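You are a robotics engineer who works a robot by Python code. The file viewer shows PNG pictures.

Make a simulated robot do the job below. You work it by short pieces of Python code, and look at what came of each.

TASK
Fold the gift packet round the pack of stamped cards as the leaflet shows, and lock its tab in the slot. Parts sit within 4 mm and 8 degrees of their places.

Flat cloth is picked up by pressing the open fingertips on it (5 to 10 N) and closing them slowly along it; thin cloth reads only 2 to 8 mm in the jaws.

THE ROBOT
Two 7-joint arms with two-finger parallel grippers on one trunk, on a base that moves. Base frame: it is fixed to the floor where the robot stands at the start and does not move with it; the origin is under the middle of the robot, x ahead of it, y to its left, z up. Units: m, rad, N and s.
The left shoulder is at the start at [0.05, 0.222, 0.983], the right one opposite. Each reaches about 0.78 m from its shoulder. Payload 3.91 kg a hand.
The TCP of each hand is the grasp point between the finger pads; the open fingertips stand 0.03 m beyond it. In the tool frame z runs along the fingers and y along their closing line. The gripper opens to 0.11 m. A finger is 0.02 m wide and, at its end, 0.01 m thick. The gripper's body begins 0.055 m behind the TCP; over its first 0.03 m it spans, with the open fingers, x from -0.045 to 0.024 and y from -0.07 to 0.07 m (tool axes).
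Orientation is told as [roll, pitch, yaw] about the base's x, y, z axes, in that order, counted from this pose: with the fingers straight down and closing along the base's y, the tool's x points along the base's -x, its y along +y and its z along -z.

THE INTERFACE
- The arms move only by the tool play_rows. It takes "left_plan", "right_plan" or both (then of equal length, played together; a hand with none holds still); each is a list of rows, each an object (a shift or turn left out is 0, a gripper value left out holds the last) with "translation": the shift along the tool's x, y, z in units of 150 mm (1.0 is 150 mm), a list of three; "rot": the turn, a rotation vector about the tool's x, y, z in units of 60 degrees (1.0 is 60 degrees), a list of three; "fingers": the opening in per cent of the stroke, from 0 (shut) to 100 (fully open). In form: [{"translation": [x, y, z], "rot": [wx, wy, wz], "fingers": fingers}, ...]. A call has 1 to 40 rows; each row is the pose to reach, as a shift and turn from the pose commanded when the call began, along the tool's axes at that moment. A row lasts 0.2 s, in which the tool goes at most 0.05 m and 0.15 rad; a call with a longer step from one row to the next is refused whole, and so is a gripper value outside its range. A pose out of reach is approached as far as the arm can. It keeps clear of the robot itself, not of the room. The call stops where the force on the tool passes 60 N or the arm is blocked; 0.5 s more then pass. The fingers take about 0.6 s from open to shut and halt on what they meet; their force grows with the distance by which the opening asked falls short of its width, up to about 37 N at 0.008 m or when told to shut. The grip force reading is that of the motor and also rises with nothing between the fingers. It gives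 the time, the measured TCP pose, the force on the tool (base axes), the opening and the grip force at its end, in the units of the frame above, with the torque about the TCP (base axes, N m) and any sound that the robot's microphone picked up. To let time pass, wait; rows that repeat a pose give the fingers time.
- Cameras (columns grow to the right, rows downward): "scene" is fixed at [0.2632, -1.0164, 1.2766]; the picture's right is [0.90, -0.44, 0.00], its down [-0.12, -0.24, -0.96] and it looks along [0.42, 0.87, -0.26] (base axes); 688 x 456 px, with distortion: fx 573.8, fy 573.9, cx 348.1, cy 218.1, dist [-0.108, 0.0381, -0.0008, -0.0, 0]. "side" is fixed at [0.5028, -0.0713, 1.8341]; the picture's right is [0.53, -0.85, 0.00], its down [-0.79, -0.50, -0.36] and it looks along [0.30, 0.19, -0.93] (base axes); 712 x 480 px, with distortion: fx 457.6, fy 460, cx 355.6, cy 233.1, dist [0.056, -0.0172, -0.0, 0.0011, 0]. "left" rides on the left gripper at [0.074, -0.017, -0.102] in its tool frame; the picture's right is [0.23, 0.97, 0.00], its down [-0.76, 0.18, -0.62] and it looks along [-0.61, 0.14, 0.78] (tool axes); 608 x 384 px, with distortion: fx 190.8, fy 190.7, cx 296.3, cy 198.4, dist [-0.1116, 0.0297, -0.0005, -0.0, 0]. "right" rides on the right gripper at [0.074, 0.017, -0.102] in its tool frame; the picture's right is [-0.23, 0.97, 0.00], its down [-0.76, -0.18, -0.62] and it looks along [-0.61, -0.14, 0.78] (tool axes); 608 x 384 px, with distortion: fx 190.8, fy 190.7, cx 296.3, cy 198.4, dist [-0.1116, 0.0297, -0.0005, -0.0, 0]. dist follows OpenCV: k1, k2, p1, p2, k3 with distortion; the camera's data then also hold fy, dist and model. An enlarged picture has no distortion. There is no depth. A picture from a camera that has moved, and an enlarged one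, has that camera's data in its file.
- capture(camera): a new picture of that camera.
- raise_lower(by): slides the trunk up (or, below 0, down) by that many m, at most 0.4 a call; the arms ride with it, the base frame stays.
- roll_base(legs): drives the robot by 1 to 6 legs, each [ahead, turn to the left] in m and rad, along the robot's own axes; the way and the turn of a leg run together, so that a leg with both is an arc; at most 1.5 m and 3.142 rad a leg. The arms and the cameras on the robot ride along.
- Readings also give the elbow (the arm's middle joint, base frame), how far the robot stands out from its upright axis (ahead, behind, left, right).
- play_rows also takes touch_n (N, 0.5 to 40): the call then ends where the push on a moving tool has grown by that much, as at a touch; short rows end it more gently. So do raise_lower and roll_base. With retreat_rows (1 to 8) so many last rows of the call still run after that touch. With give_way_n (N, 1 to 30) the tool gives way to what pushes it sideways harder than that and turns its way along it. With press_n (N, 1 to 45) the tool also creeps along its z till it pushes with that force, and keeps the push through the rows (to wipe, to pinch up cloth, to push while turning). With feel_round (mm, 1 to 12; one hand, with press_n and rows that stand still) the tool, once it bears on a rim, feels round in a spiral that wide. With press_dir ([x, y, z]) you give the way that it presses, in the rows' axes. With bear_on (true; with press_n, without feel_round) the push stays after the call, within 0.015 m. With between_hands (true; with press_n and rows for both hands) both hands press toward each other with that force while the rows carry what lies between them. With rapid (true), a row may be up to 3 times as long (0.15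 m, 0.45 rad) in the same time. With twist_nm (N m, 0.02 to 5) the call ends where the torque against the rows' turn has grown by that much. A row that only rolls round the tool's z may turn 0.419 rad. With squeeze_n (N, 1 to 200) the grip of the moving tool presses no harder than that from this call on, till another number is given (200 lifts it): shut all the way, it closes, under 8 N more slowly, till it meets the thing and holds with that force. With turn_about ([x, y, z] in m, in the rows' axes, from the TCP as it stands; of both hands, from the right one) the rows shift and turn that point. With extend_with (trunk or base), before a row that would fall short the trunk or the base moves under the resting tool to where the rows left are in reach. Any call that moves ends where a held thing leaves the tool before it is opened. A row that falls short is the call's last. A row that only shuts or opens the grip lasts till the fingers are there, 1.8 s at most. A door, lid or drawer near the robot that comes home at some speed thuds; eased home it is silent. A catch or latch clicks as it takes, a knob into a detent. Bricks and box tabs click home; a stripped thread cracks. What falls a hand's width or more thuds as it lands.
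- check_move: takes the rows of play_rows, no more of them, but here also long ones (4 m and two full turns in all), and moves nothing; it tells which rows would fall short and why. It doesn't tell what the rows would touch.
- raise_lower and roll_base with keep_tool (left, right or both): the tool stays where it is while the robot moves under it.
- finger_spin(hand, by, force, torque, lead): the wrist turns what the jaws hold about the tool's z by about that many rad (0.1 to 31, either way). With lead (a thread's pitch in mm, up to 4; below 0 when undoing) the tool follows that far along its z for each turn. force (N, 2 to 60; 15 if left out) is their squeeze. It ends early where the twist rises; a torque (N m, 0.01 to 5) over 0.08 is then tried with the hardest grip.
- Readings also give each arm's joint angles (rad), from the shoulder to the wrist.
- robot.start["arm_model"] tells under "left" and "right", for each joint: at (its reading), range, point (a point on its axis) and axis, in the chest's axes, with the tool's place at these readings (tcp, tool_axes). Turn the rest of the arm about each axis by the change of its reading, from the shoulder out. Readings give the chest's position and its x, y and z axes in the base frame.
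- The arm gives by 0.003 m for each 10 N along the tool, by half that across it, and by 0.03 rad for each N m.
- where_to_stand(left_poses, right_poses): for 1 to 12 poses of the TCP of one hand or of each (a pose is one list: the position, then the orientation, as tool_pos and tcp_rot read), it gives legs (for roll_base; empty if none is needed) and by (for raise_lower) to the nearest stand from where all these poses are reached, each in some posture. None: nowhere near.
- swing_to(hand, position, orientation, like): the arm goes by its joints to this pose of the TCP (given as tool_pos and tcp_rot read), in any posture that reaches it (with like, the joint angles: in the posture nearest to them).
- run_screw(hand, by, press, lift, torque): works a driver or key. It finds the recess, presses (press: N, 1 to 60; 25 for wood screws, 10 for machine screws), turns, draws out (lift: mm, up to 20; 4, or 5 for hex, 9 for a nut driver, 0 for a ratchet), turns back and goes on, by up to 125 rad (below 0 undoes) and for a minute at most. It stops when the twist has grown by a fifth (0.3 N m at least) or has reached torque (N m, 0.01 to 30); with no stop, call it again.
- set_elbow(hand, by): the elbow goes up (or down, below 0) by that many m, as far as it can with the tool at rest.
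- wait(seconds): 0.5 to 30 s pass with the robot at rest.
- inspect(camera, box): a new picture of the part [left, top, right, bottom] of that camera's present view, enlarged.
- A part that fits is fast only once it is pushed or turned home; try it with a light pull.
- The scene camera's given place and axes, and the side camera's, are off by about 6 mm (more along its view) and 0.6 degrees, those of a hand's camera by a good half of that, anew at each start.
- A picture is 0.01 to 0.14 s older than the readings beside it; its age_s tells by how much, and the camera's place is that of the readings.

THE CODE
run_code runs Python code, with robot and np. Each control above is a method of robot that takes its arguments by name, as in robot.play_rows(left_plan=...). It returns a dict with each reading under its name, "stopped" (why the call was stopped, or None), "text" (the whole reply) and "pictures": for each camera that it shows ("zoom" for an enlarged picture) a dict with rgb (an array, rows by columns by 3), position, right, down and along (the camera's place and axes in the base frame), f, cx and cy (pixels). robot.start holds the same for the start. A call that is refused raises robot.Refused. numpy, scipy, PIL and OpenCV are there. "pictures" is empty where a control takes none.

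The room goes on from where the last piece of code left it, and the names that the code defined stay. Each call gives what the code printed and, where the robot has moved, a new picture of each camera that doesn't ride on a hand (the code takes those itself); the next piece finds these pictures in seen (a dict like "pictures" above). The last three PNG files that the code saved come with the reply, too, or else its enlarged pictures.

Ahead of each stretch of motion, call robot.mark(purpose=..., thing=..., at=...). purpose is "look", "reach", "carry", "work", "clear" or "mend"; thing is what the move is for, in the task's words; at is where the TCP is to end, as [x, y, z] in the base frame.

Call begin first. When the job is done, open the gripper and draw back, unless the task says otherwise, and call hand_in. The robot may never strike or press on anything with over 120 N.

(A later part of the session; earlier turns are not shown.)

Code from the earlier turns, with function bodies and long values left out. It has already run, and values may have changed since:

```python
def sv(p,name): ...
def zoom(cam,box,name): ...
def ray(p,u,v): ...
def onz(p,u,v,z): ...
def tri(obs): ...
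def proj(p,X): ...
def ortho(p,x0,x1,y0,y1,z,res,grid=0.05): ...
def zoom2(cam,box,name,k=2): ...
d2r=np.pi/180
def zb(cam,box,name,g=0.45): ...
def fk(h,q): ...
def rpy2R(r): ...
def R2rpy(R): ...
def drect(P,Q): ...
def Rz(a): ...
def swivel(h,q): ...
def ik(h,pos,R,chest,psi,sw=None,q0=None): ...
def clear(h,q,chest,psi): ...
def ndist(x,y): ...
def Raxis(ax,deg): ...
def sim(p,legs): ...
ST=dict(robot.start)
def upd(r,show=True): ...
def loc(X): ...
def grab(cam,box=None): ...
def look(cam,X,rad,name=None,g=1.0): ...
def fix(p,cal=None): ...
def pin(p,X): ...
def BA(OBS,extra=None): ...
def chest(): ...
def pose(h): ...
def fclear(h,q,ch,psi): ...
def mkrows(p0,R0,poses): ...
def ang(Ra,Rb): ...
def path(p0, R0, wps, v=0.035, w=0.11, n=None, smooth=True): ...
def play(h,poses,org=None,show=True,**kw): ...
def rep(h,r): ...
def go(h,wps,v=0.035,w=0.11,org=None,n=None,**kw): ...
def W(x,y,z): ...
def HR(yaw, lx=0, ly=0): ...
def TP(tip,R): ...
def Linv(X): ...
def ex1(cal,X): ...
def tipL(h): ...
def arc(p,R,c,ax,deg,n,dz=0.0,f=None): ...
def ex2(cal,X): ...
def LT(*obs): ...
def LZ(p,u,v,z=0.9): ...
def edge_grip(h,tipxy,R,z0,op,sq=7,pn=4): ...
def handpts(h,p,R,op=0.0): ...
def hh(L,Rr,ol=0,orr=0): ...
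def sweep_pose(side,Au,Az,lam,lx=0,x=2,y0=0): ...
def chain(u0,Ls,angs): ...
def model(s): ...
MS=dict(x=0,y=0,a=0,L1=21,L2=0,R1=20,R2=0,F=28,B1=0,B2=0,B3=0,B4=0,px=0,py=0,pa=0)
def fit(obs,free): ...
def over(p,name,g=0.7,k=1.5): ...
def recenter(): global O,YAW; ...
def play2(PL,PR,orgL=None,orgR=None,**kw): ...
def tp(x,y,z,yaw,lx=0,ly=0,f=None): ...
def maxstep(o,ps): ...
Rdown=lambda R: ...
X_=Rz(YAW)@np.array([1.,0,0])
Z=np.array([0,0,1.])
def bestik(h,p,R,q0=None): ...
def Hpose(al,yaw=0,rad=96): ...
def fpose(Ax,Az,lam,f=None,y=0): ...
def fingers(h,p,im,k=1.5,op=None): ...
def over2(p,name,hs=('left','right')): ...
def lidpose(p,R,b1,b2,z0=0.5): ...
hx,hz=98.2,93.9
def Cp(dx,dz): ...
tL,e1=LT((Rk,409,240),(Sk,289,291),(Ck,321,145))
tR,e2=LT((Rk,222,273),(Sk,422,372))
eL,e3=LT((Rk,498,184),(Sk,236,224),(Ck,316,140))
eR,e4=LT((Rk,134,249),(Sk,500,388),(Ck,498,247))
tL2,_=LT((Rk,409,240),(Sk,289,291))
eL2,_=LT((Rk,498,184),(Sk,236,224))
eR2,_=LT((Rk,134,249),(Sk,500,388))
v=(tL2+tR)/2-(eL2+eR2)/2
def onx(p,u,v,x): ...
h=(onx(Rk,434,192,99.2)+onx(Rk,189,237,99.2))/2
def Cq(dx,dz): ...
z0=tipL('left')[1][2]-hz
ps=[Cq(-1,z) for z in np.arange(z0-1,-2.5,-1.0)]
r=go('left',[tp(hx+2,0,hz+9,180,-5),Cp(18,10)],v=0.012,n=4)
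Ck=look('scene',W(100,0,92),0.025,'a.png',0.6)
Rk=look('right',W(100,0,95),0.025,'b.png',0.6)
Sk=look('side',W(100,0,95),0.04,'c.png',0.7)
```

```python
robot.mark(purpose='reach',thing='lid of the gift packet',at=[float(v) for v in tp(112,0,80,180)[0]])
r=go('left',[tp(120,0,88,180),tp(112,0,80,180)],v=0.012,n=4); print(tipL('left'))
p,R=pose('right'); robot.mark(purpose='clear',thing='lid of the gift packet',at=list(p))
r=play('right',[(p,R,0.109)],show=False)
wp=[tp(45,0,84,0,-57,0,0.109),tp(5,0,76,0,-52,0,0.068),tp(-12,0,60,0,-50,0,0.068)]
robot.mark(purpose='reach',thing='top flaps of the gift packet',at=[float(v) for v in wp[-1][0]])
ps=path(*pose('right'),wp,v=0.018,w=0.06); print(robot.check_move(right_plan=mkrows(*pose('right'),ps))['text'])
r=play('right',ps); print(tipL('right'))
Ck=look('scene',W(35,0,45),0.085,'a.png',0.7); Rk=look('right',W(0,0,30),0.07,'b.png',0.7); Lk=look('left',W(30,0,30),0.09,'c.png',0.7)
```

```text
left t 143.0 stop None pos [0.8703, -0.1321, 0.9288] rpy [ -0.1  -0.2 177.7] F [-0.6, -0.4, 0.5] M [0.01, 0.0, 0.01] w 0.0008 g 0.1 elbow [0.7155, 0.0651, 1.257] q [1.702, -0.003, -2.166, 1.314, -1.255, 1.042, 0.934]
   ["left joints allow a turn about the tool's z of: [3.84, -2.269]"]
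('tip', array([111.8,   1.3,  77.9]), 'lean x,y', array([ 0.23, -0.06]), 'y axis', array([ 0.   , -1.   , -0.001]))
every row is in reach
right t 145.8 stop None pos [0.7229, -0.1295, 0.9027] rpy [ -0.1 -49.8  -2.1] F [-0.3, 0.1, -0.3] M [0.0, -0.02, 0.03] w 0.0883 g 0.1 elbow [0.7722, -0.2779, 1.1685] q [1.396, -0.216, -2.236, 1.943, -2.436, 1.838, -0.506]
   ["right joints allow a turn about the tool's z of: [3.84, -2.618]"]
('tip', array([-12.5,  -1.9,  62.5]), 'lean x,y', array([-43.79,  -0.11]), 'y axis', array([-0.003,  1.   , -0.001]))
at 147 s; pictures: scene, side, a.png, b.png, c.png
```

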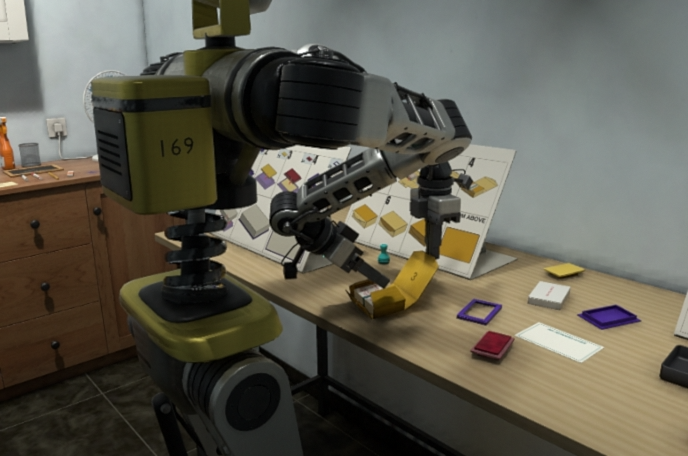

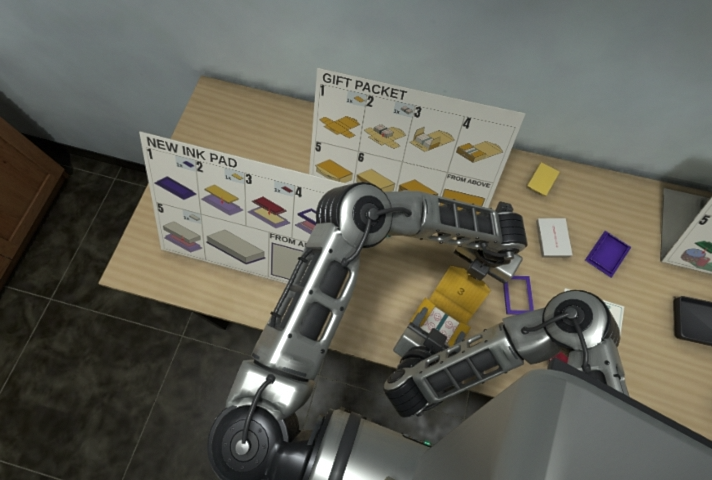

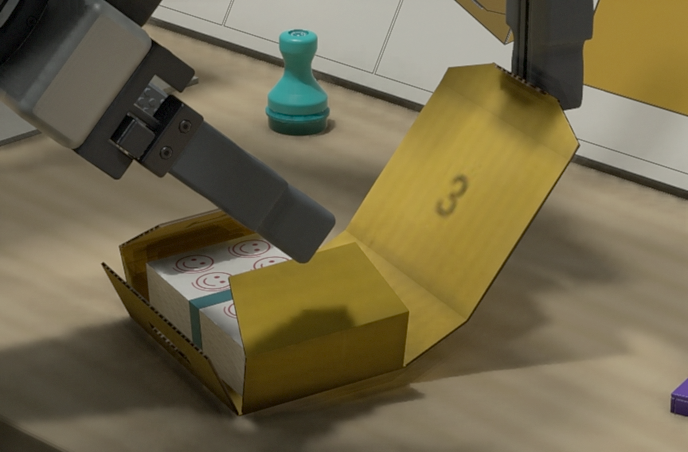

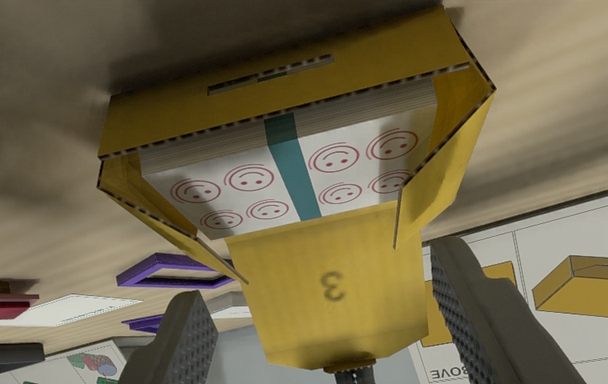

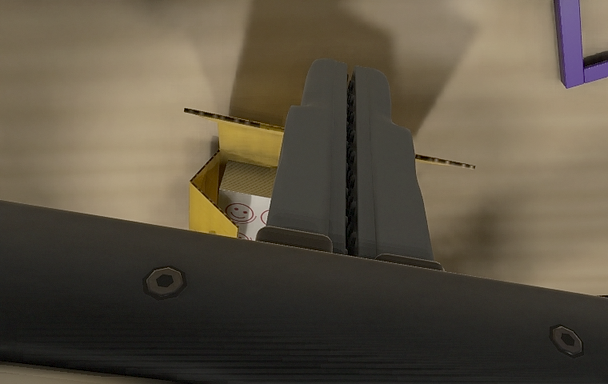

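```python
_m0=model
def model(s):
    t=dict(s); t.update(x=0,y=0,a=0); N=_m0(t); Q=Raxis([0,1,0],-s.get('pit',0)); c=np.array([-33.5,0,0]); A=Rz(s['a']*d2r)
    return {k:A@(c+Q@(v-c))+[s['x'],s['y'],0] for k,v in N.items()}
MS.update(pit=3,B1=35,B2=20,B3=0,B4=90)
fit([('RhF',Ck,241,414),('RhB',Ck,404,366),('RkF',Ck,246,357),('RkB',Ck,409,312),('RtF',Ck,228,277),('RtB',Ck,355,241),('LkF',Ck,119,247),('FtL',Ck,102,263),('FtR',Ck,210,359),('BkR',Ck,467,320),('BcR',Ck,579,146),('BcL',Ck,448,67),('PFL',Ck,147,261),
('FtR',Rk,98,157),('FtL',Rk,469,66),('RkF',Rk,97,187),('LkF',Rk,495,90),('PFR',Rk,142,176),('PFL',Rk,437,105),('FhR',Rk,111,97),('FhL',Rk,443,5),('BcR',Rk,268,367),('BcL',Rk,427,336)],['x','y','a','pit','R1','R2','L1','L2','F','B1','B2','px','py'])
recenter(); over2(Ck,'a.png',('right','left'))
```

```text
{'x': -8.8, 'y': 0.1, 'a': -0.4, 'pit': 5.4, 'R1': 72.3, 'R2': 68.5, 'L1': 70.7, 'L2': 75.2, 'F': 67.5, 'B1': 22.7, 'B2': 25.5, 'px': 0.3, 'py': -0.3} res mm [0.3 0.8 0.6 0.6 0.2 0.2 0.9 0.7 1.5 1.  1.3 0.2 0.8 0.7 0.9 0.6 0.3 0.5 0.4 1.5 2.9 2.1 0.3]
O [ 0.7496 -0.1285] yaw -2.6379886301481346
at 147 s; pictures: a.png
```

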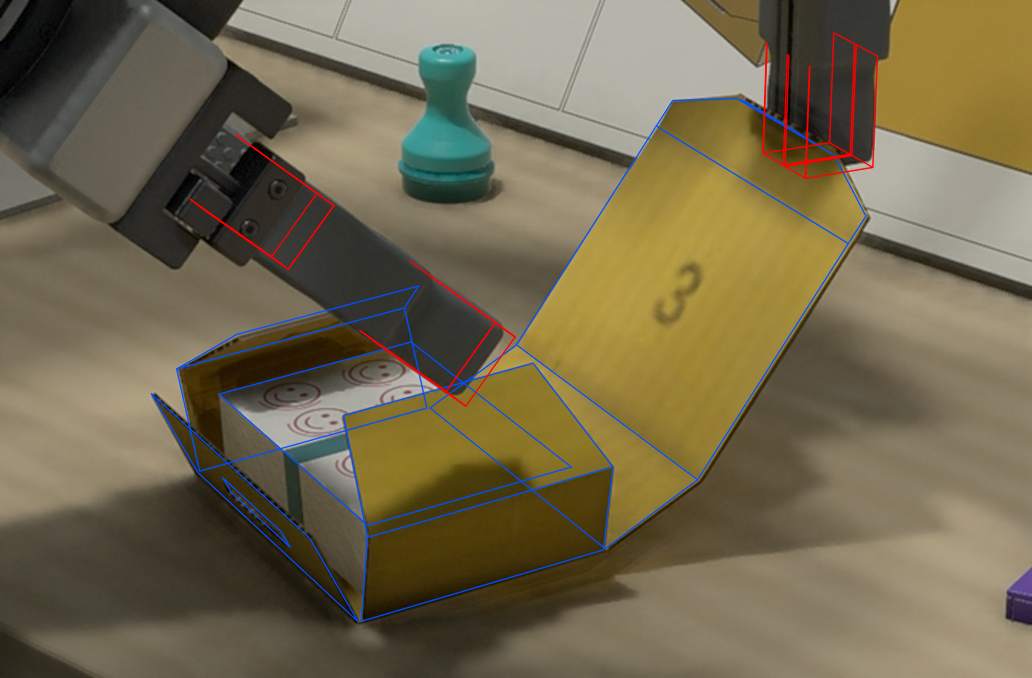

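```python
robot.mark(purpose='work',thing='top flaps of the gift packet',at=[float(v) for v in tp(-6,0,33,0,-50)[0]])
ps=[tp(-6,0,z,0,-50,0,f) for z,f in[(58,0.068),(54,0.064),(50,0.059),(46,0.054),(42,0.050),(39,0.046),(37,0.046)]]
r=play('right',ps); print(tipL('right'))
p,R=pose('right')
r=play('right',[(p,R,None)]*6,press_n=5,press_dir=Rdown(R),bear_on=True); print(tipL('right'))
Ck=look('scene',W(35,0,45),0.085,'a.png',0.7); Rk=look('right',W(0,0,25),0.07,'b.png',0.7)
```

```text
right t 148.6 stop None pos [0.721, -0.1249, 0.8769] rpy [ -0.4 -50.1  -2.3] F [0.5, 0.1, 0.2] M [0.05, 0.0, 0.03] w 0.0464 g 0.1 elbow [0.7674, -0.2723, 1.1553] q [1.339, -0.244, -2.29, 1.862, -2.466, 1.806, -0.49]
   ["right joints allow a turn about the tool's z of: [3.84, -2.618]"]
('tip', array([-5.7,  2.2, 36.8]), 'lean x,y', array([-43.98,   0.18]), 'y axis', array([ 0.   ,  1.   , -0.004]))
right t 150.1 stop None pos [0.7225, -0.1262, 0.8725] rpy [ -0.1 -50.3  -2.4] F [0.7, -0.3, 2.9] M [0.02, -0.08, 0.0] w 0.0463 g 0.1 elbow [0.7647, -0.2725, 1.1533] q [1.33, -0.248, -2.302, 1.85, -2.475, 1.799, -0.487]
   ["right joints allow a turn about the tool's z of: [3.84, -2.618]"]
('tip', array([-4.1,  1.1, 32.4]), 'lean x,y', array([-44.09,  -0.12]), 'y axis', array([-0.003,  1.   , -0.001]))
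at 150 s; pictures: scene, side, a.png, b.png
```

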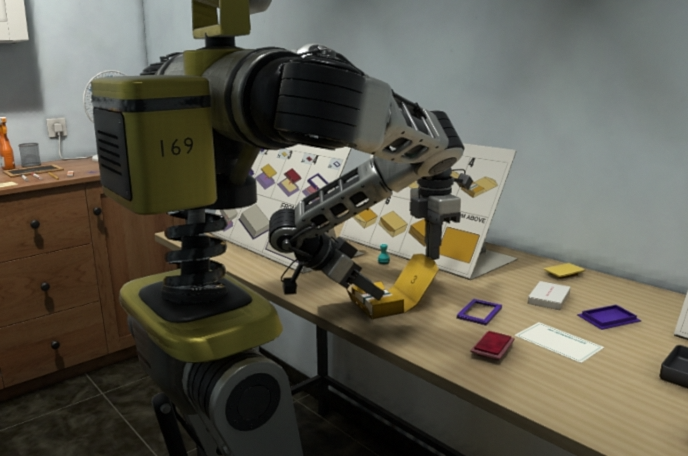

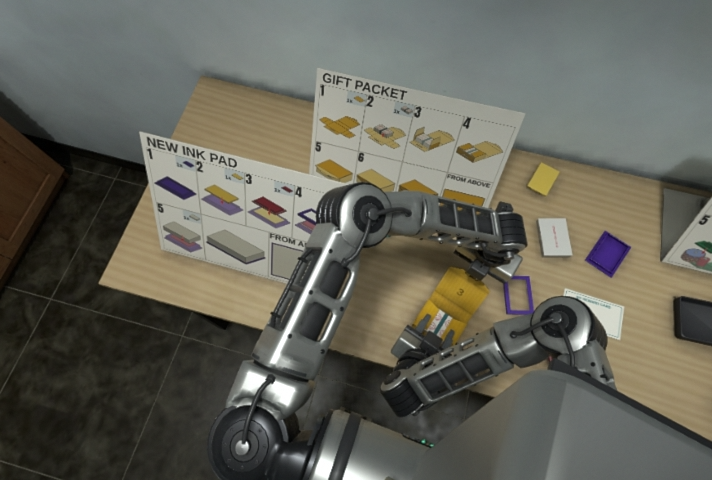

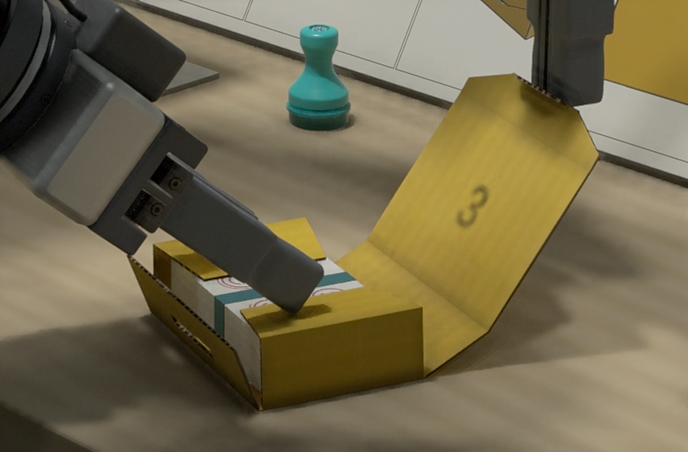

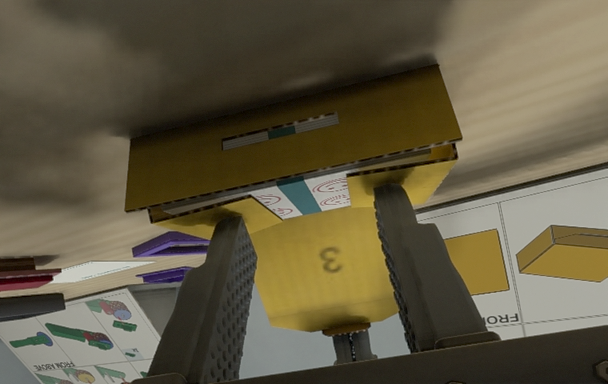

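```python
def Cl(x,z,lx=0): return tp(x+10,0,z,180,lx)
wp=[Cl(100,74),Cl(65,75),Cl(38,73),Cl(16,67),Cl(4,57)]
ps=path(*pose('left'),wp,v=0.010); print(len(ps),min(hh(a,pose('right'),0,0.046) for a in ps))
robot.mark(purpose='work',thing='lid of the gift packet',at=[float(v) for v in wp[-1][0]])
r=play('left',ps); print(tipL('left'),tipL('right'),r['right_contact_force'])
Ck=look('scene',W(0,0,45),0.075,'a.png',0.7); Rk=look('right',W(0,0,30),0.07,'b.png',0.7); Lk=look('left',W(15,0,30),0.08,'c.png',0.7)
```

```text
14 0.018
left t 153.1 stop None pos [0.7631, -0.1295, 0.9092] rpy [  0.3   0.4 177.1] F [0.3, 0.8, 1.3] M [-0.03, -0.04, -0.01] w 0.0008 g 0.1 elbow [0.7058, 0.0834, 1.2872] q [1.799, 0.051, -2.288, 1.798, -1.473, 0.836, 1.361]
   ["left joints allow a turn about the tool's z of: [2.443, -1.745]"]
('tip', array([13.8, -0.6, 58.3]), 'lean x,y', array([-0.4 ,  0.29]), 'y axis', array([-0.005, -1.   ,  0.005])) ('tip', array([-3.8,  1.3, 32.4]), 'lean x,y', array([-44.2 ,  -0.01]), 'y axis', array([-0.002,  1.   , -0.002])) [-0.4, -0.4, 4.4]
at 153 s; pictures: scene, side, a.png, b.png, c.png
```

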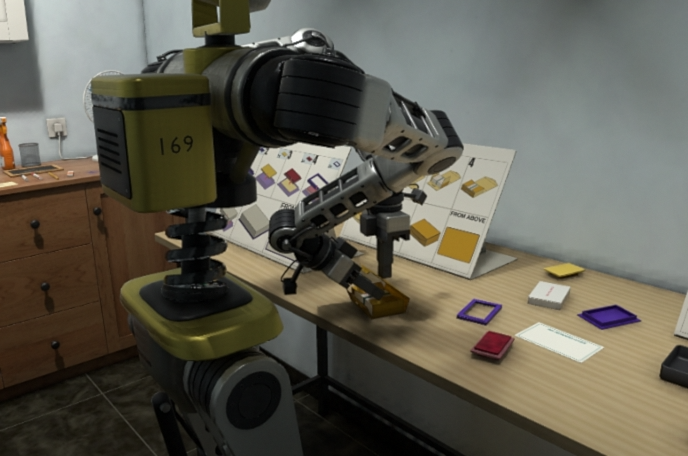

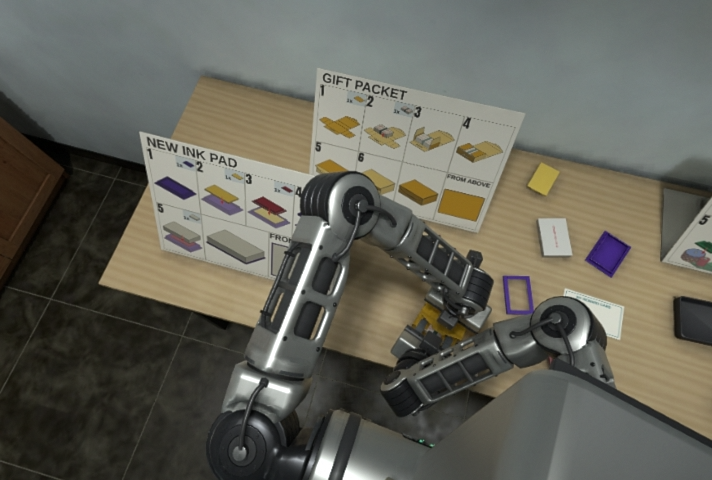

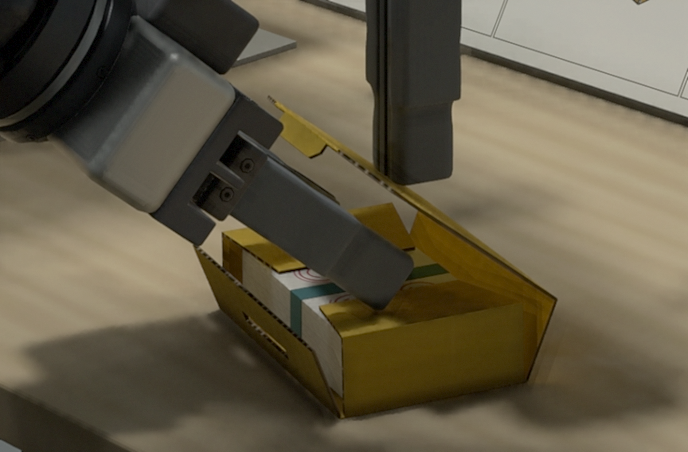

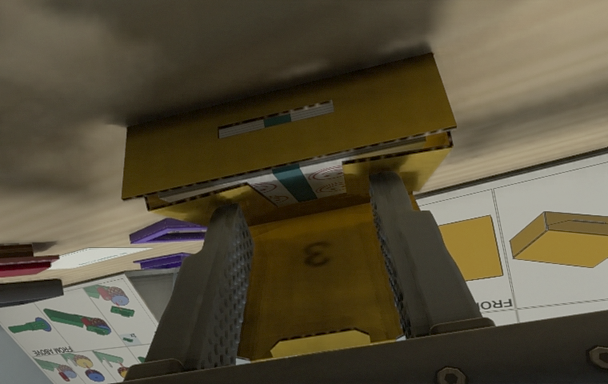

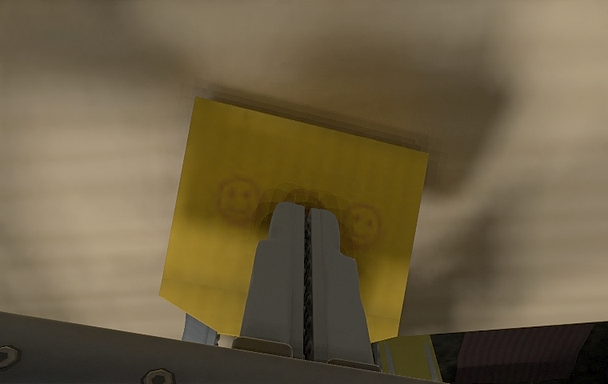

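```python
MS.update(pit=0,B1=70,B2=75,R1=90,R2=97,L1=90,L2=97)
fit([('RhF',Ck,343,418),('RhB',Ck,528,381),('RkF',Ck,341,338),('RtF',Ck,319,307),('LkF',Ck,221,232),('LtF',Ck,279,273),('FtR',Ck,312,349),('BkR',Ck,557,299),('BeR',Ck,326,146),('BcL',Ck,268,96),
('FtR',Rk,122,198),('FtL',Rk,457,127),('RkF',Rk,147,210),('LkF',Rk,453,146),('FhR',Rk,127,127),('FhL',Rk,432,53),('BtR',Rk,283,340),('BtL',Rk,353,328),('BkL',Lk,196,97),('BkR',Lk,428,154),('BcL',Lk,160,295),('BcR',Lk,398,337)],['x','y','a','R1','R2','L1','L2','F','B1','B2','B3'])
over2(Ck,'a.png',('right','left')); N=model(MS); print({k:N[k].round(1) for k in('BkL','BlL','BeL','BtL','FtL')})
```

```text
{'x': -0.4, 'y': -0.0, 'a': 0.1, 'R1': 91.9, 'R2': 93.9, 'L1': 89.2, 'L2': 98.5, 'F': 67.6, 'B1': 69.0, 'B2': 72.9, 'B3': -3.6} res mm [0.4 1.7 0.2 0.3 0.1 0.5 0.5 1.1 4.4 0.9 1.  0.3 0.4 0.3 1.8 0.7 1.  1.3 0.6 2.  1.2 0.9]
{'BkL': array([43.3, 47.9, 27.4]), 'BlL': array([-10.8,  47.9,  69.8]), 'BeL': array([-23.4,  23.9,  81.1]), 'BtL': array([-28. ,  12.2,  75.9]), 'FtL': array([-44.4,  47.8,  25.7])}
at 153 s; pictures: a.png
```

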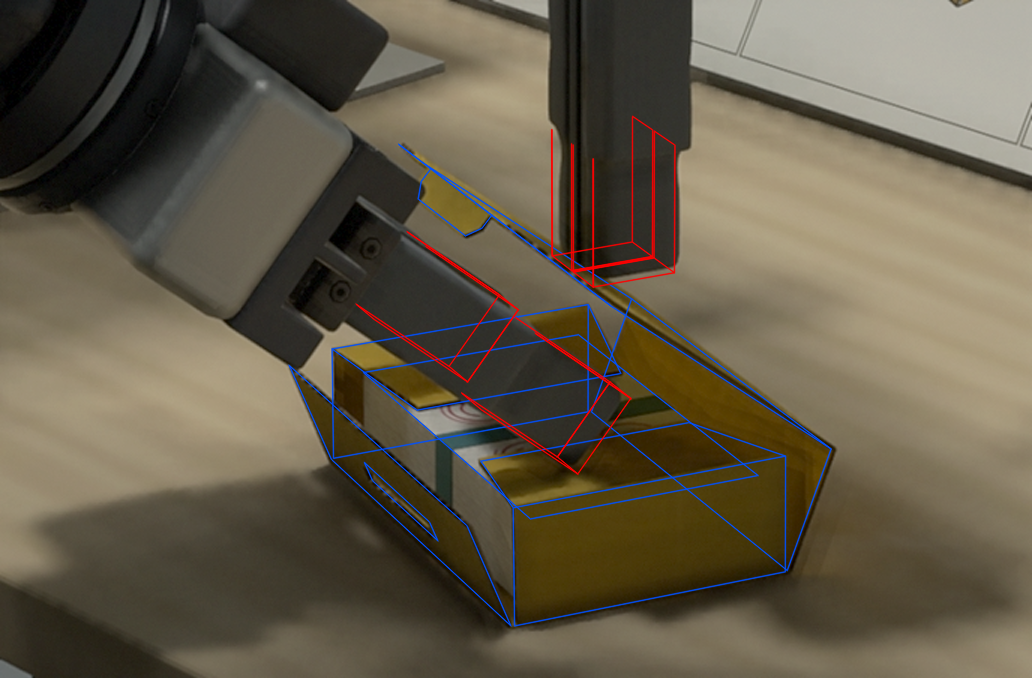

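```python
recenter()
def Cb_(x,z,lam): return tp(x+10*np.cos(lam*d2r),0,z-10*np.sin(lam*d2r),180,lam)
wp=[Cb_(30,66,6),Cb_(58,54,16),Cb_(68,26,24),Cb_(60,15,24),Cb_(47,20,22),Cb_(38,22,20)]
ps=path(*pose('left'),wp,v=0.013,w=0.06); print(len(ps),min(hh(a,pose('right'),0,0.046) for a in ps+[Cb_(33,22,20)]))
for a in wp[1:4]:
    q,e1,e2=ik('left',a[0],a[1],*chest(),60*d2r,ST['left_joint angles']); print(round(e1,4),clear('left',q,*chest())[0])
t=robot.check_move(left_plan=mkrows(*pose('left'),ps))['text']; print(t)
if 'every row' in t:
    robot.mark(purpose='work',thing='back wall of the gift packet',at=[float(v) for v in Cb_(34,22,20)[0]])
    r=play('left',ps); print(tipL('left'),tipL('right'),r['right_contact_force'])
    Ck=look('scene',W(5,0,45),0.08,'a.png',0.7); Lk=look('left',W(30,0,25),0.08,'c.png',0.7)
```

```text
O [ 0.7492 -0.1285] yaw -2.5426049681953167
13 0.023
0.0 {'upper': 0.141, 'fore': 0.136, 'wrist': 0.162, 'body': 0.122}
0.0 {'upper': 0.136, 'fore': 0.13, 'wrist': 0.121, 'body': 0.08}
0.0 {'upper': 0.133, 'fore': 0.131, 'wrist': 0.123, 'body': 0.081}
every row is in reach
left t 156.2 stop None pos [0.8073, -0.1312, 0.8661] rpy [  0.3 -20.1 177.6] F [1.1, 0.5, 0.9] M [0.02, -0.02, -0.02] w 0.0008 g 0.0 elbow [0.7144, 0.055, 1.1997] q [1.491, -0.042, -2.173, 1.157, -1.093, 1.223, 0.778]
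   ["left joints allow a turn about the tool's z of: [3.84, -2.269]"]
('tip', array([47.9, -0.3, 17. ]), 'lean x,y', array([19.65,  0.32]), 'y axis', array([ 0.003, -1.   ,  0.005])) ('tip', array([-5.3,  1.7, 31.7]), 'lean x,y', array([-44.05,   0.07]), 'y axis', array([-0.   ,  1.   , -0.002])) [-2.3, 0.4, 4.7]
at 156 s; pictures: scene, side, a.png, c.png
```

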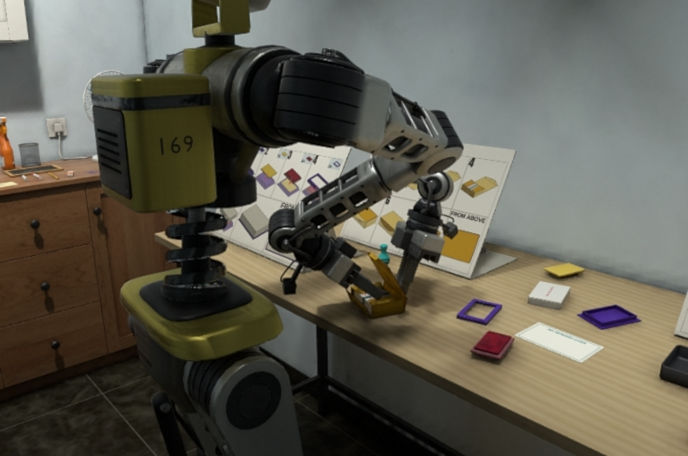

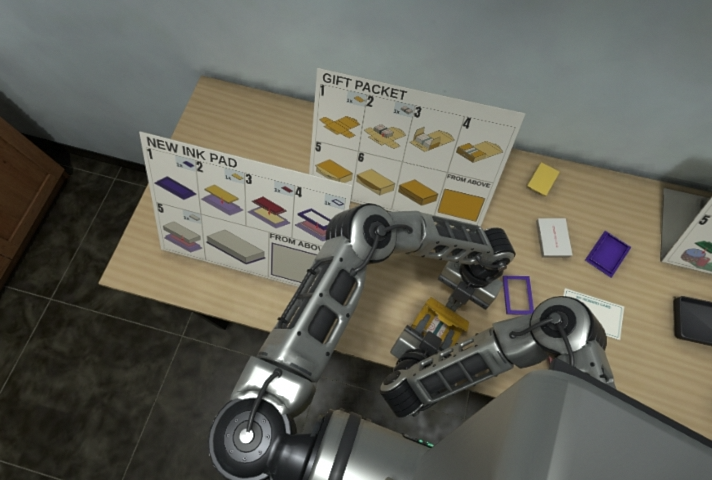

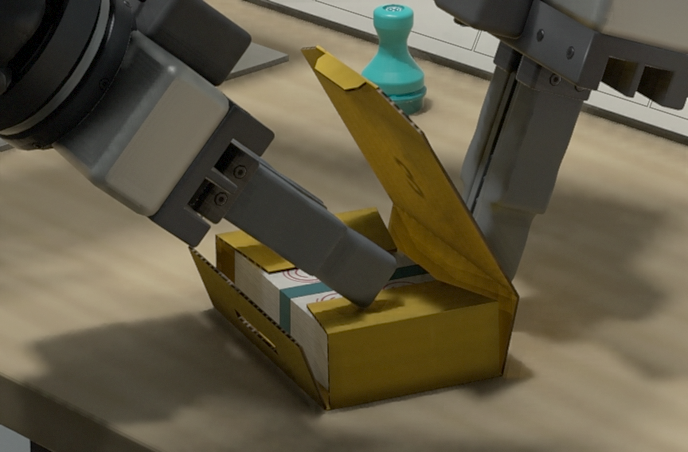

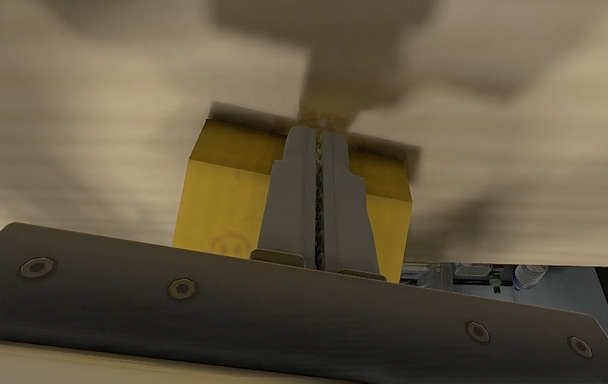

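```python
p,R=pose('left')
r=play('left',[(p-X_*0.001*k+Z*0.0002*k,R,None) for k in (1.5,3,4.5,6,7,8,9)],touch_n=2.5); print(tipL('left'),tipL('right'),r['right_contact_force'])
r=upd(robot.wait(seconds=2.5),False); rep('left',r); print(r['right_contact_force'])
Ck=look('scene',W(5,0,45),0.07,'a.png',0.7); Rk=look('right',W(0,0,30),0.07,'b.png',0.7); Lk=look('left',W(30,0,25),0.08,'c.png',0.7)
```

```text
left t 157.8 stop stopped in row 6 (left hand): the force on the tool changed by as much as was asked; the commanded pose now lies on the row's line, as far along as the tool got pos [0.802, -0.1303, 0.8675] rpy [  0.3 -20.1 177.6] F [0.9, 0.1, -0.3] M [-0.03, -0.04, 0.03] w 0.0008 g 0.1 elbow [0.7162, 0.057, 1.2019] q [1.499, -0.033, -2.175, 1.187, -1.094, 1.216, 0.794]
   ["left joints allow a turn about the tool's z of: [3.84, -2.269]", "stopped in row 6 (left hand): the force on the tool changed by as much as was asked; the commanded pose now lies on the row's line, as far along as the tool got"]
('tip', array([42.6,  0.3, 18.4]), 'lean x,y', array([19.65,  0.4 ]), 'y axis', array([ 0.005, -1.   ,  0.006])) ('tip', array([-5.3,  1.7, 31.7]), 'lean x,y', array([-44.05,   0.07]), 'y axis', array([-0.   ,  1.   , -0.002])) [-0.5, -0.5, 6.5]
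left t 160.3 stop None pos [0.8019, -0.1303, 0.8675] rpy [  0.3 -20.2 177.6] F [0.7, -0.6, 0.0] M [-0.01, -0.04, -0.03] w 0.0008 g 0.1 elbow [0.7162, 0.057, 1.2019] q [1.499, -0.033, -2.175, 1.187, -1.094, 1.216, 0.792]
[-0.6, 0.0, 6.1]
at 160 s; pictures: scene, side, a.png, b.png, c.png
```

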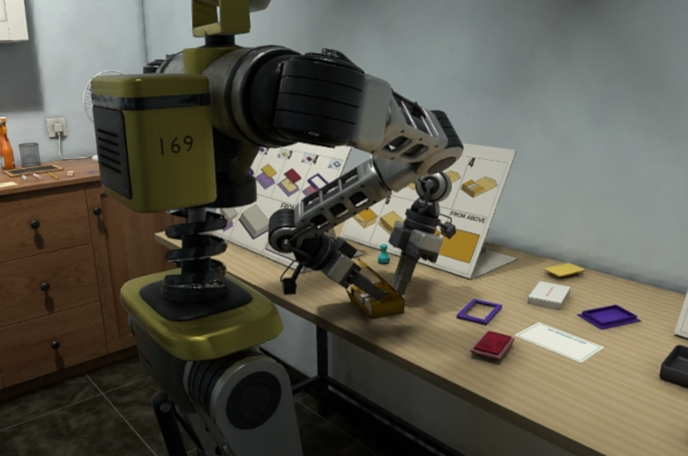

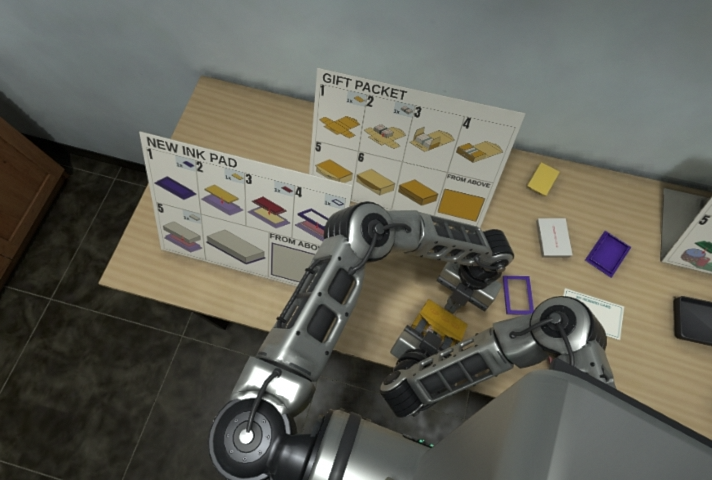

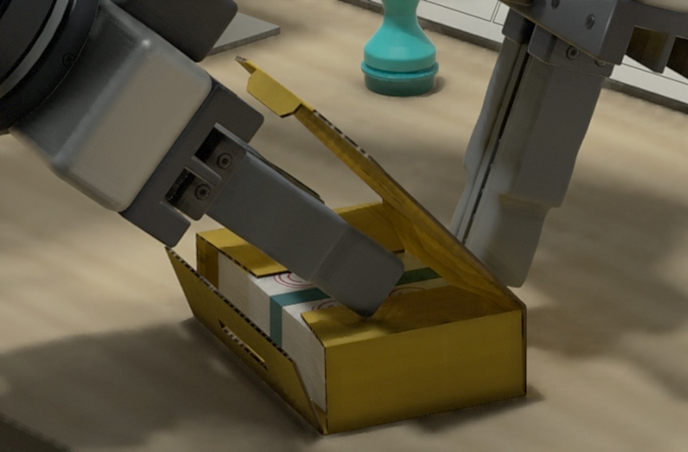

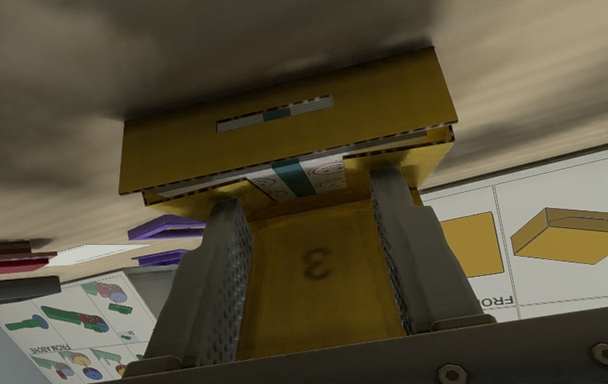

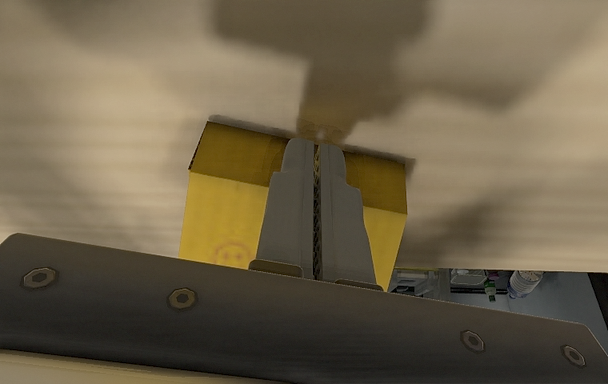

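```python
LV=17; cv,sv_=np.cos(LV*d2r),np.sin(LV*d2r)
def Vn(x,z,w,lam=LV):   # near pad edge at (x,z)
    c,s=np.cos(lam*d2r),np.sin(lam*d2r); return tp(x+w/2*c,0,z-w/2*s,90,lam,0,w/1000)
def Vb(x,z,w): return Vn(x+9.6,z-2.9,w)
wp=[tp(60,0,26,175,20,0,0.02),tp(80,0,56,135,18,0,0.064),Vb(44,84,64)]
ps1=path(*pose('left'),wp,v=0.02,w=0.125)
ps2=path(ps1[-1][0],ps1[-1][1],[Vb(25,73,64),Vb(9,62,64),Vb(0,56,64)],v=0.010)
ps=ps1+ps2; print(len(ps1),len(ps2),maxstep(pose('left'),ps),min(hh(a,pose('right'),0.064,0.046) for a in ps))
for a in (ps1[len(ps1)//2],ps1[-1],ps2[-1],Vn(-12,30,48)):
    q,e1,e2=ik('left',a[0],a[1],*chest(),60*d2r,ST['left_joint angles']); print(round(e1,4),q.round(2),clear('left',q,*chest())[0])
t=robot.check_move(left_plan=mkrows(*pose('left'),ps))['text']; print(t)
```

```text
16 7 (np.float64(0.010411751990293205), np.float64(0.11997087322086925)) 0.017
0.0 [ 1.57 -0.07 -2.16  1.09 -1.03  1.28 -0.16] {'upper': 0.143, 'fore': 0.139, 'wrist': 0.15, 'body': 0.117}
0.0 [ 1.61 -0.06 -2.14  1.11 -1.03  1.29 -0.83] {'upper': 0.148, 'fore': 0.143, 'wrist': 0.156, 'body': 0.116}
0.0 [ 1.6   0.   -2.18  1.33 -1.1   1.17 -0.7 ] {'upper': 0.139, 'fore': 0.132, 'wrist': 0.179, 'body': 0.138}
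0.0 [ 1.58  0.02 -2.21  1.44 -1.16  1.09 -0.62] {'upper': 0.133, 'fore': 0.127, 'wrist': 0.193, 'body': 0.152}
every row is in reach
at 160 s; pictures: scene, side
```

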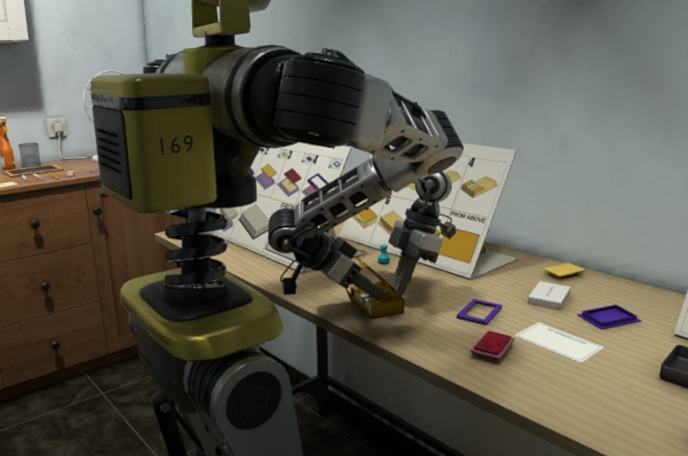

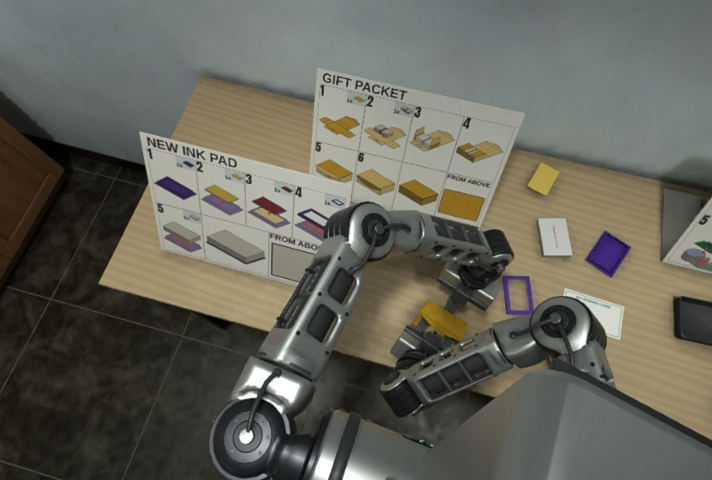

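```python
robot.mark(purpose='work',thing='lid of the gift packet',at=[float(v) for v in ps[-1][0]])
r=play('left',ps); print(tipL('left'),tipL('right'),r['right_contact_force'])
Ck=look('scene',W(5,0,45),0.07,'a.png',0.7); Rk=look('right',W(0,0,30),0.07,'b.png',0.7); Lk=look('left',W(5,0,35),0.08,'c.png',0.7)
```

```text
left t 165.4 stop None pos [0.7981, -0.1316, 0.8938] rpy [17.  -0.4 87.3] F [0.3, 0.0, -0.4] M [0.04, -0.01, -0.02] w 0.0634 g 0.1 elbow [0.7112, 0.0814, 1.2052] q [1.513, 0.056, -2.032, 1.342, -1.262, 1.278, -0.642]
   ["left joints allow a turn about the tool's z of: [2.269, -3.84]"]
('tip', array([40.2, -0.7, 44.2]), 'lean x,y', array([16.77, -0.44]), 'y axis', array([-0.956,  0.001,  0.293])) ('tip', array([-5.1,  1.6, 31.8]), 'lean x,y', array([-44.05,  -0.05]), 'y axis', array([-0.002,  1.   , -0.001])) [-1.0, -0.5, 5.1]
at 166 s; pictures: scene, side, a.png, b.png, c.png
```

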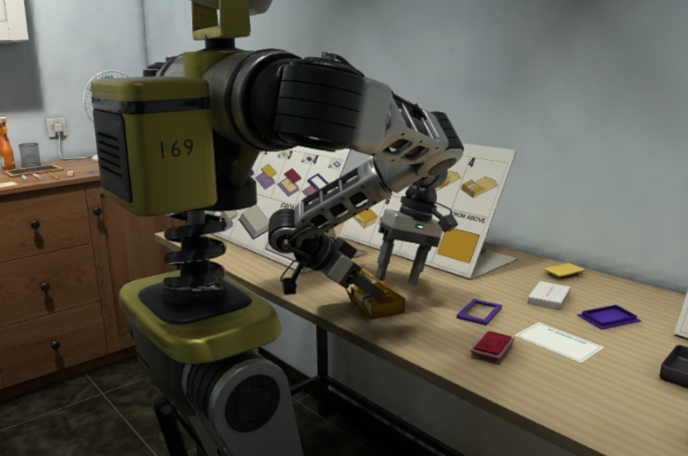

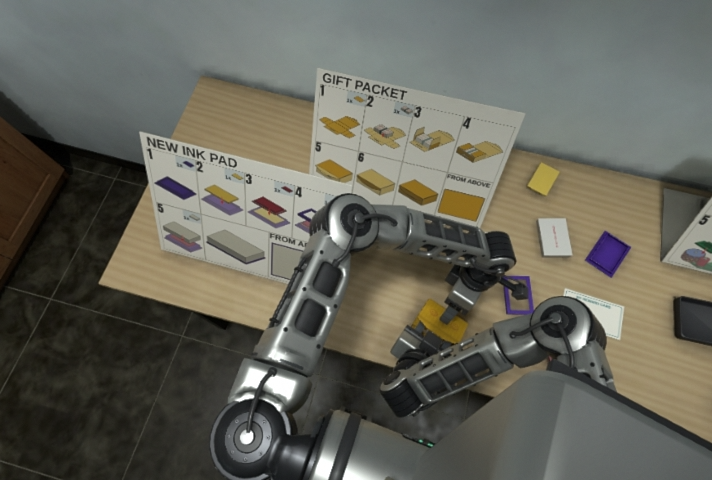

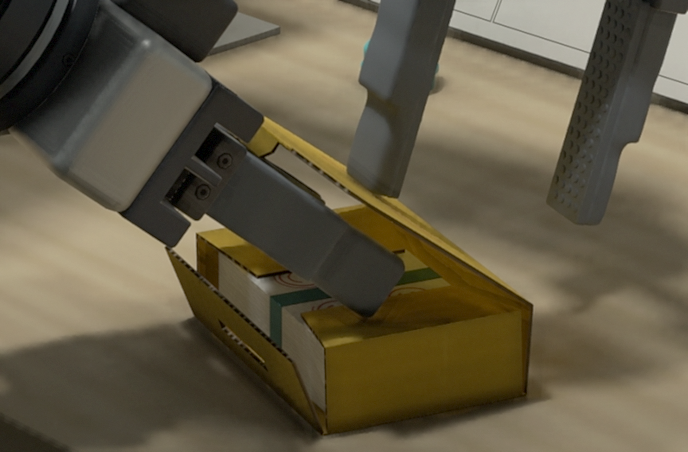

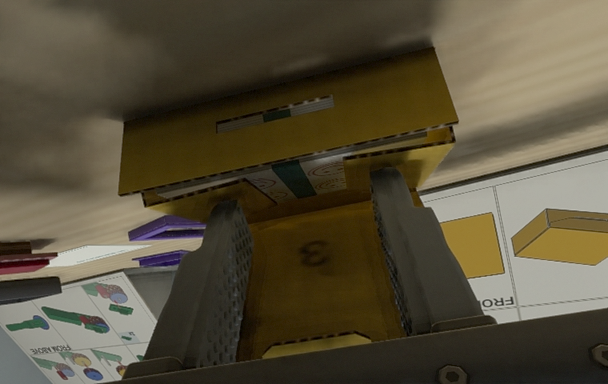

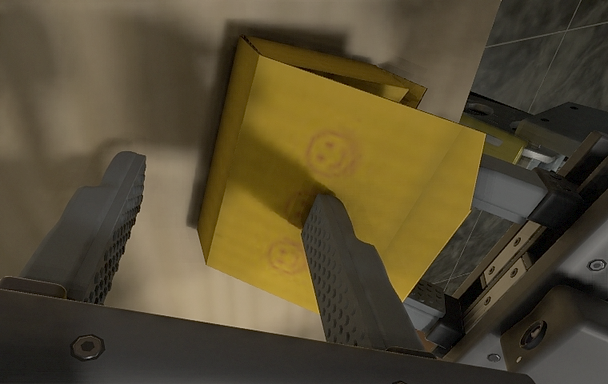

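```python
n=14
PR=path(*pose('right'),[tp(-22,0,36,0,-50,0,0.046),tp(-44,0,38.5,0,-49,0,0.046),tp(-68,0,41,0,-46,0,0.046)],v=0.012,n=7)
PR+=path(PR[-1][0],PR[-1][1],[fpose(-63,50,40,0.016)],n=n-7)
oL=pose('left'); PL=[(*oL,None)]*4+path(*oL,[Vb(-9,49,64),Vb(-17,42,64),Vn(-12,35.5,60)],v=0.005,n=n-4)
print(min(hh(a,b,0.064,0.046) for a,b in zip(PL,PR)),hh(Vn(-12,30,48),fpose(-35,17,40),0.048,0.016),hh(Vn(-12,35,48),fpose(-44,42,40),0.048,0.016))
t=robot.check_move(left_plan=mkrows(*oL,PL),right_plan=mkrows(*pose('right'),PR))['text']; print(t)
if 'every row' in t:
    robot.mark(purpose='work',thing='lid of the gift packet',at=[float(v) for v in PL[-1][0]])
    r=play2(PL,PR); print(tipL('left'),tipL('right'))
    Ck=look('scene',W(-5,0,25),0.06,'a.png',0.7); Rk=look('right',W(-35,0,20),0.06,'b.png',0.7); Lk=look('left',W(-5,0,25),0.075,'c.png',0.7)
```

```text
0.019 0.021 0.023
right hand would fall short: row 5, 6, 7, 8, 9, 10, 11, 12, 13, 14 (row 5: the arm would meet the robot's body; short by 0.005 m and 0.017 rad; the last pose is in reach with the trunk moved by -0.05 m; with extend_with the robot looks for a place from which the rows are in reach)
at 166 s; pictures: scene, side
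```

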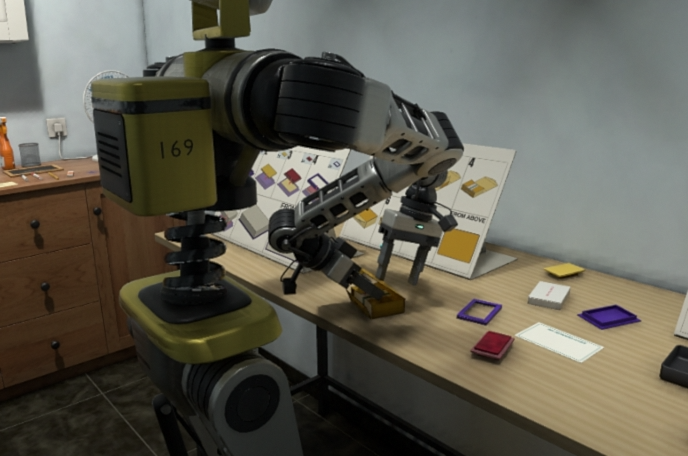

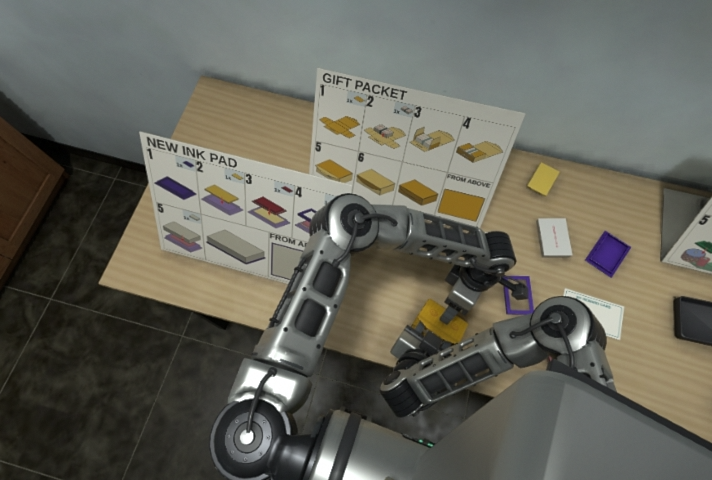

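```python
PR=path(*pose('right'),[tp(-22,0,36,0,-49,0,0.046),tp(-45,0,38,0,-41,0,0.046),tp(-68,0,40,0,-33,0,0.046)],v=0.012,n=8)
PR+=path(PR[-1][0],PR[-1][1],[fpose(-61,48,33,0.016)],n=n-8)
PL=[(*oL,None)]*5+path(*oL,[Vb(-9,49,64),Vb(-17,42,64),Vn(-12,35.5,60)],v=0.005,n=n-5)
print(min(hh(a,b,0.064,0.046) for a,b in zip(PL,PR)),hh(Vn(-12,30,48),fpose(-35,17,35),0.048,0.016),hh(Vn(-12,35,48),fpose(-44,42,35),0.048,0.016))
t=robot.check_move(left_plan=mkrows(*oL,PL),right_plan=mkrows(*pose('right'),PR))['text']; print(t)
if 'every row' in t:
    robot.mark(purpose='work',thing='lid of the gift packet',at=[float(v) for v in PL[-1][0]])
    r=play2(PL,PR); print(tipL('left'),tipL('right'))
    Ck=look('scene',W(-5,0,25),0.06,'a.png',0.7); Rk=look('right',W(-35,0,20),0.06,'b.png',0.7); Lk=look('left',W(-5,0,25),0.075,'c.png',0.7)
```

```text
0.018 0.02 0.023
every row is in reach
left t 169.0 stop None pos [0.7759, -0.1291, 0.8782] rpy [17.2  0.1 87.3] F [3.7, 1.0, 5.0] M [0.01, 0.05, -0.03] w 0.0591 g 0.1 elbow [0.7057, 0.0898, 1.1995] q [1.491, 0.086, -2.056, 1.421, -1.297, 1.227, -0.592]
   ["left joints allow a turn about the tool's z of: [2.443, -3.84]", "right joints allow a turn about the tool's z of: [3.84, -2.618]"]
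right t 169.0 stop None pos [0.6642, -0.1237, 0.8871] rpy [  0.1 -32.5  -3. ] F [-2.6, 0.5, -1.3] M [0.04, 0.09, -0.04] w 0.0201 g 0.1 elbow [0.7755, -0.2843, 1.1489] q [1.328, -0.183, -2.119, 1.998, -2.309, 1.728, -0.524]
   ["left joints allow a turn about the tool's z of: [2.443, -3.84]", "right joints allow a turn about the tool's z of: [3.84, -2.618]"]
('tip', array([17.9,  0.5, 28.6]), 'lean x,y', array([16.93,  0.07]), 'y axis', array([-0.955,  0.003,  0.296])) ('tip', array([-69. ,   0.9,  40.9]), 'lean x,y', array([-30.82,   0.15]), 'y axis', array([0.008, 1.   , 0.002]))
at 169 s; pictures: scene, side, a.png, b.png, c.png
```

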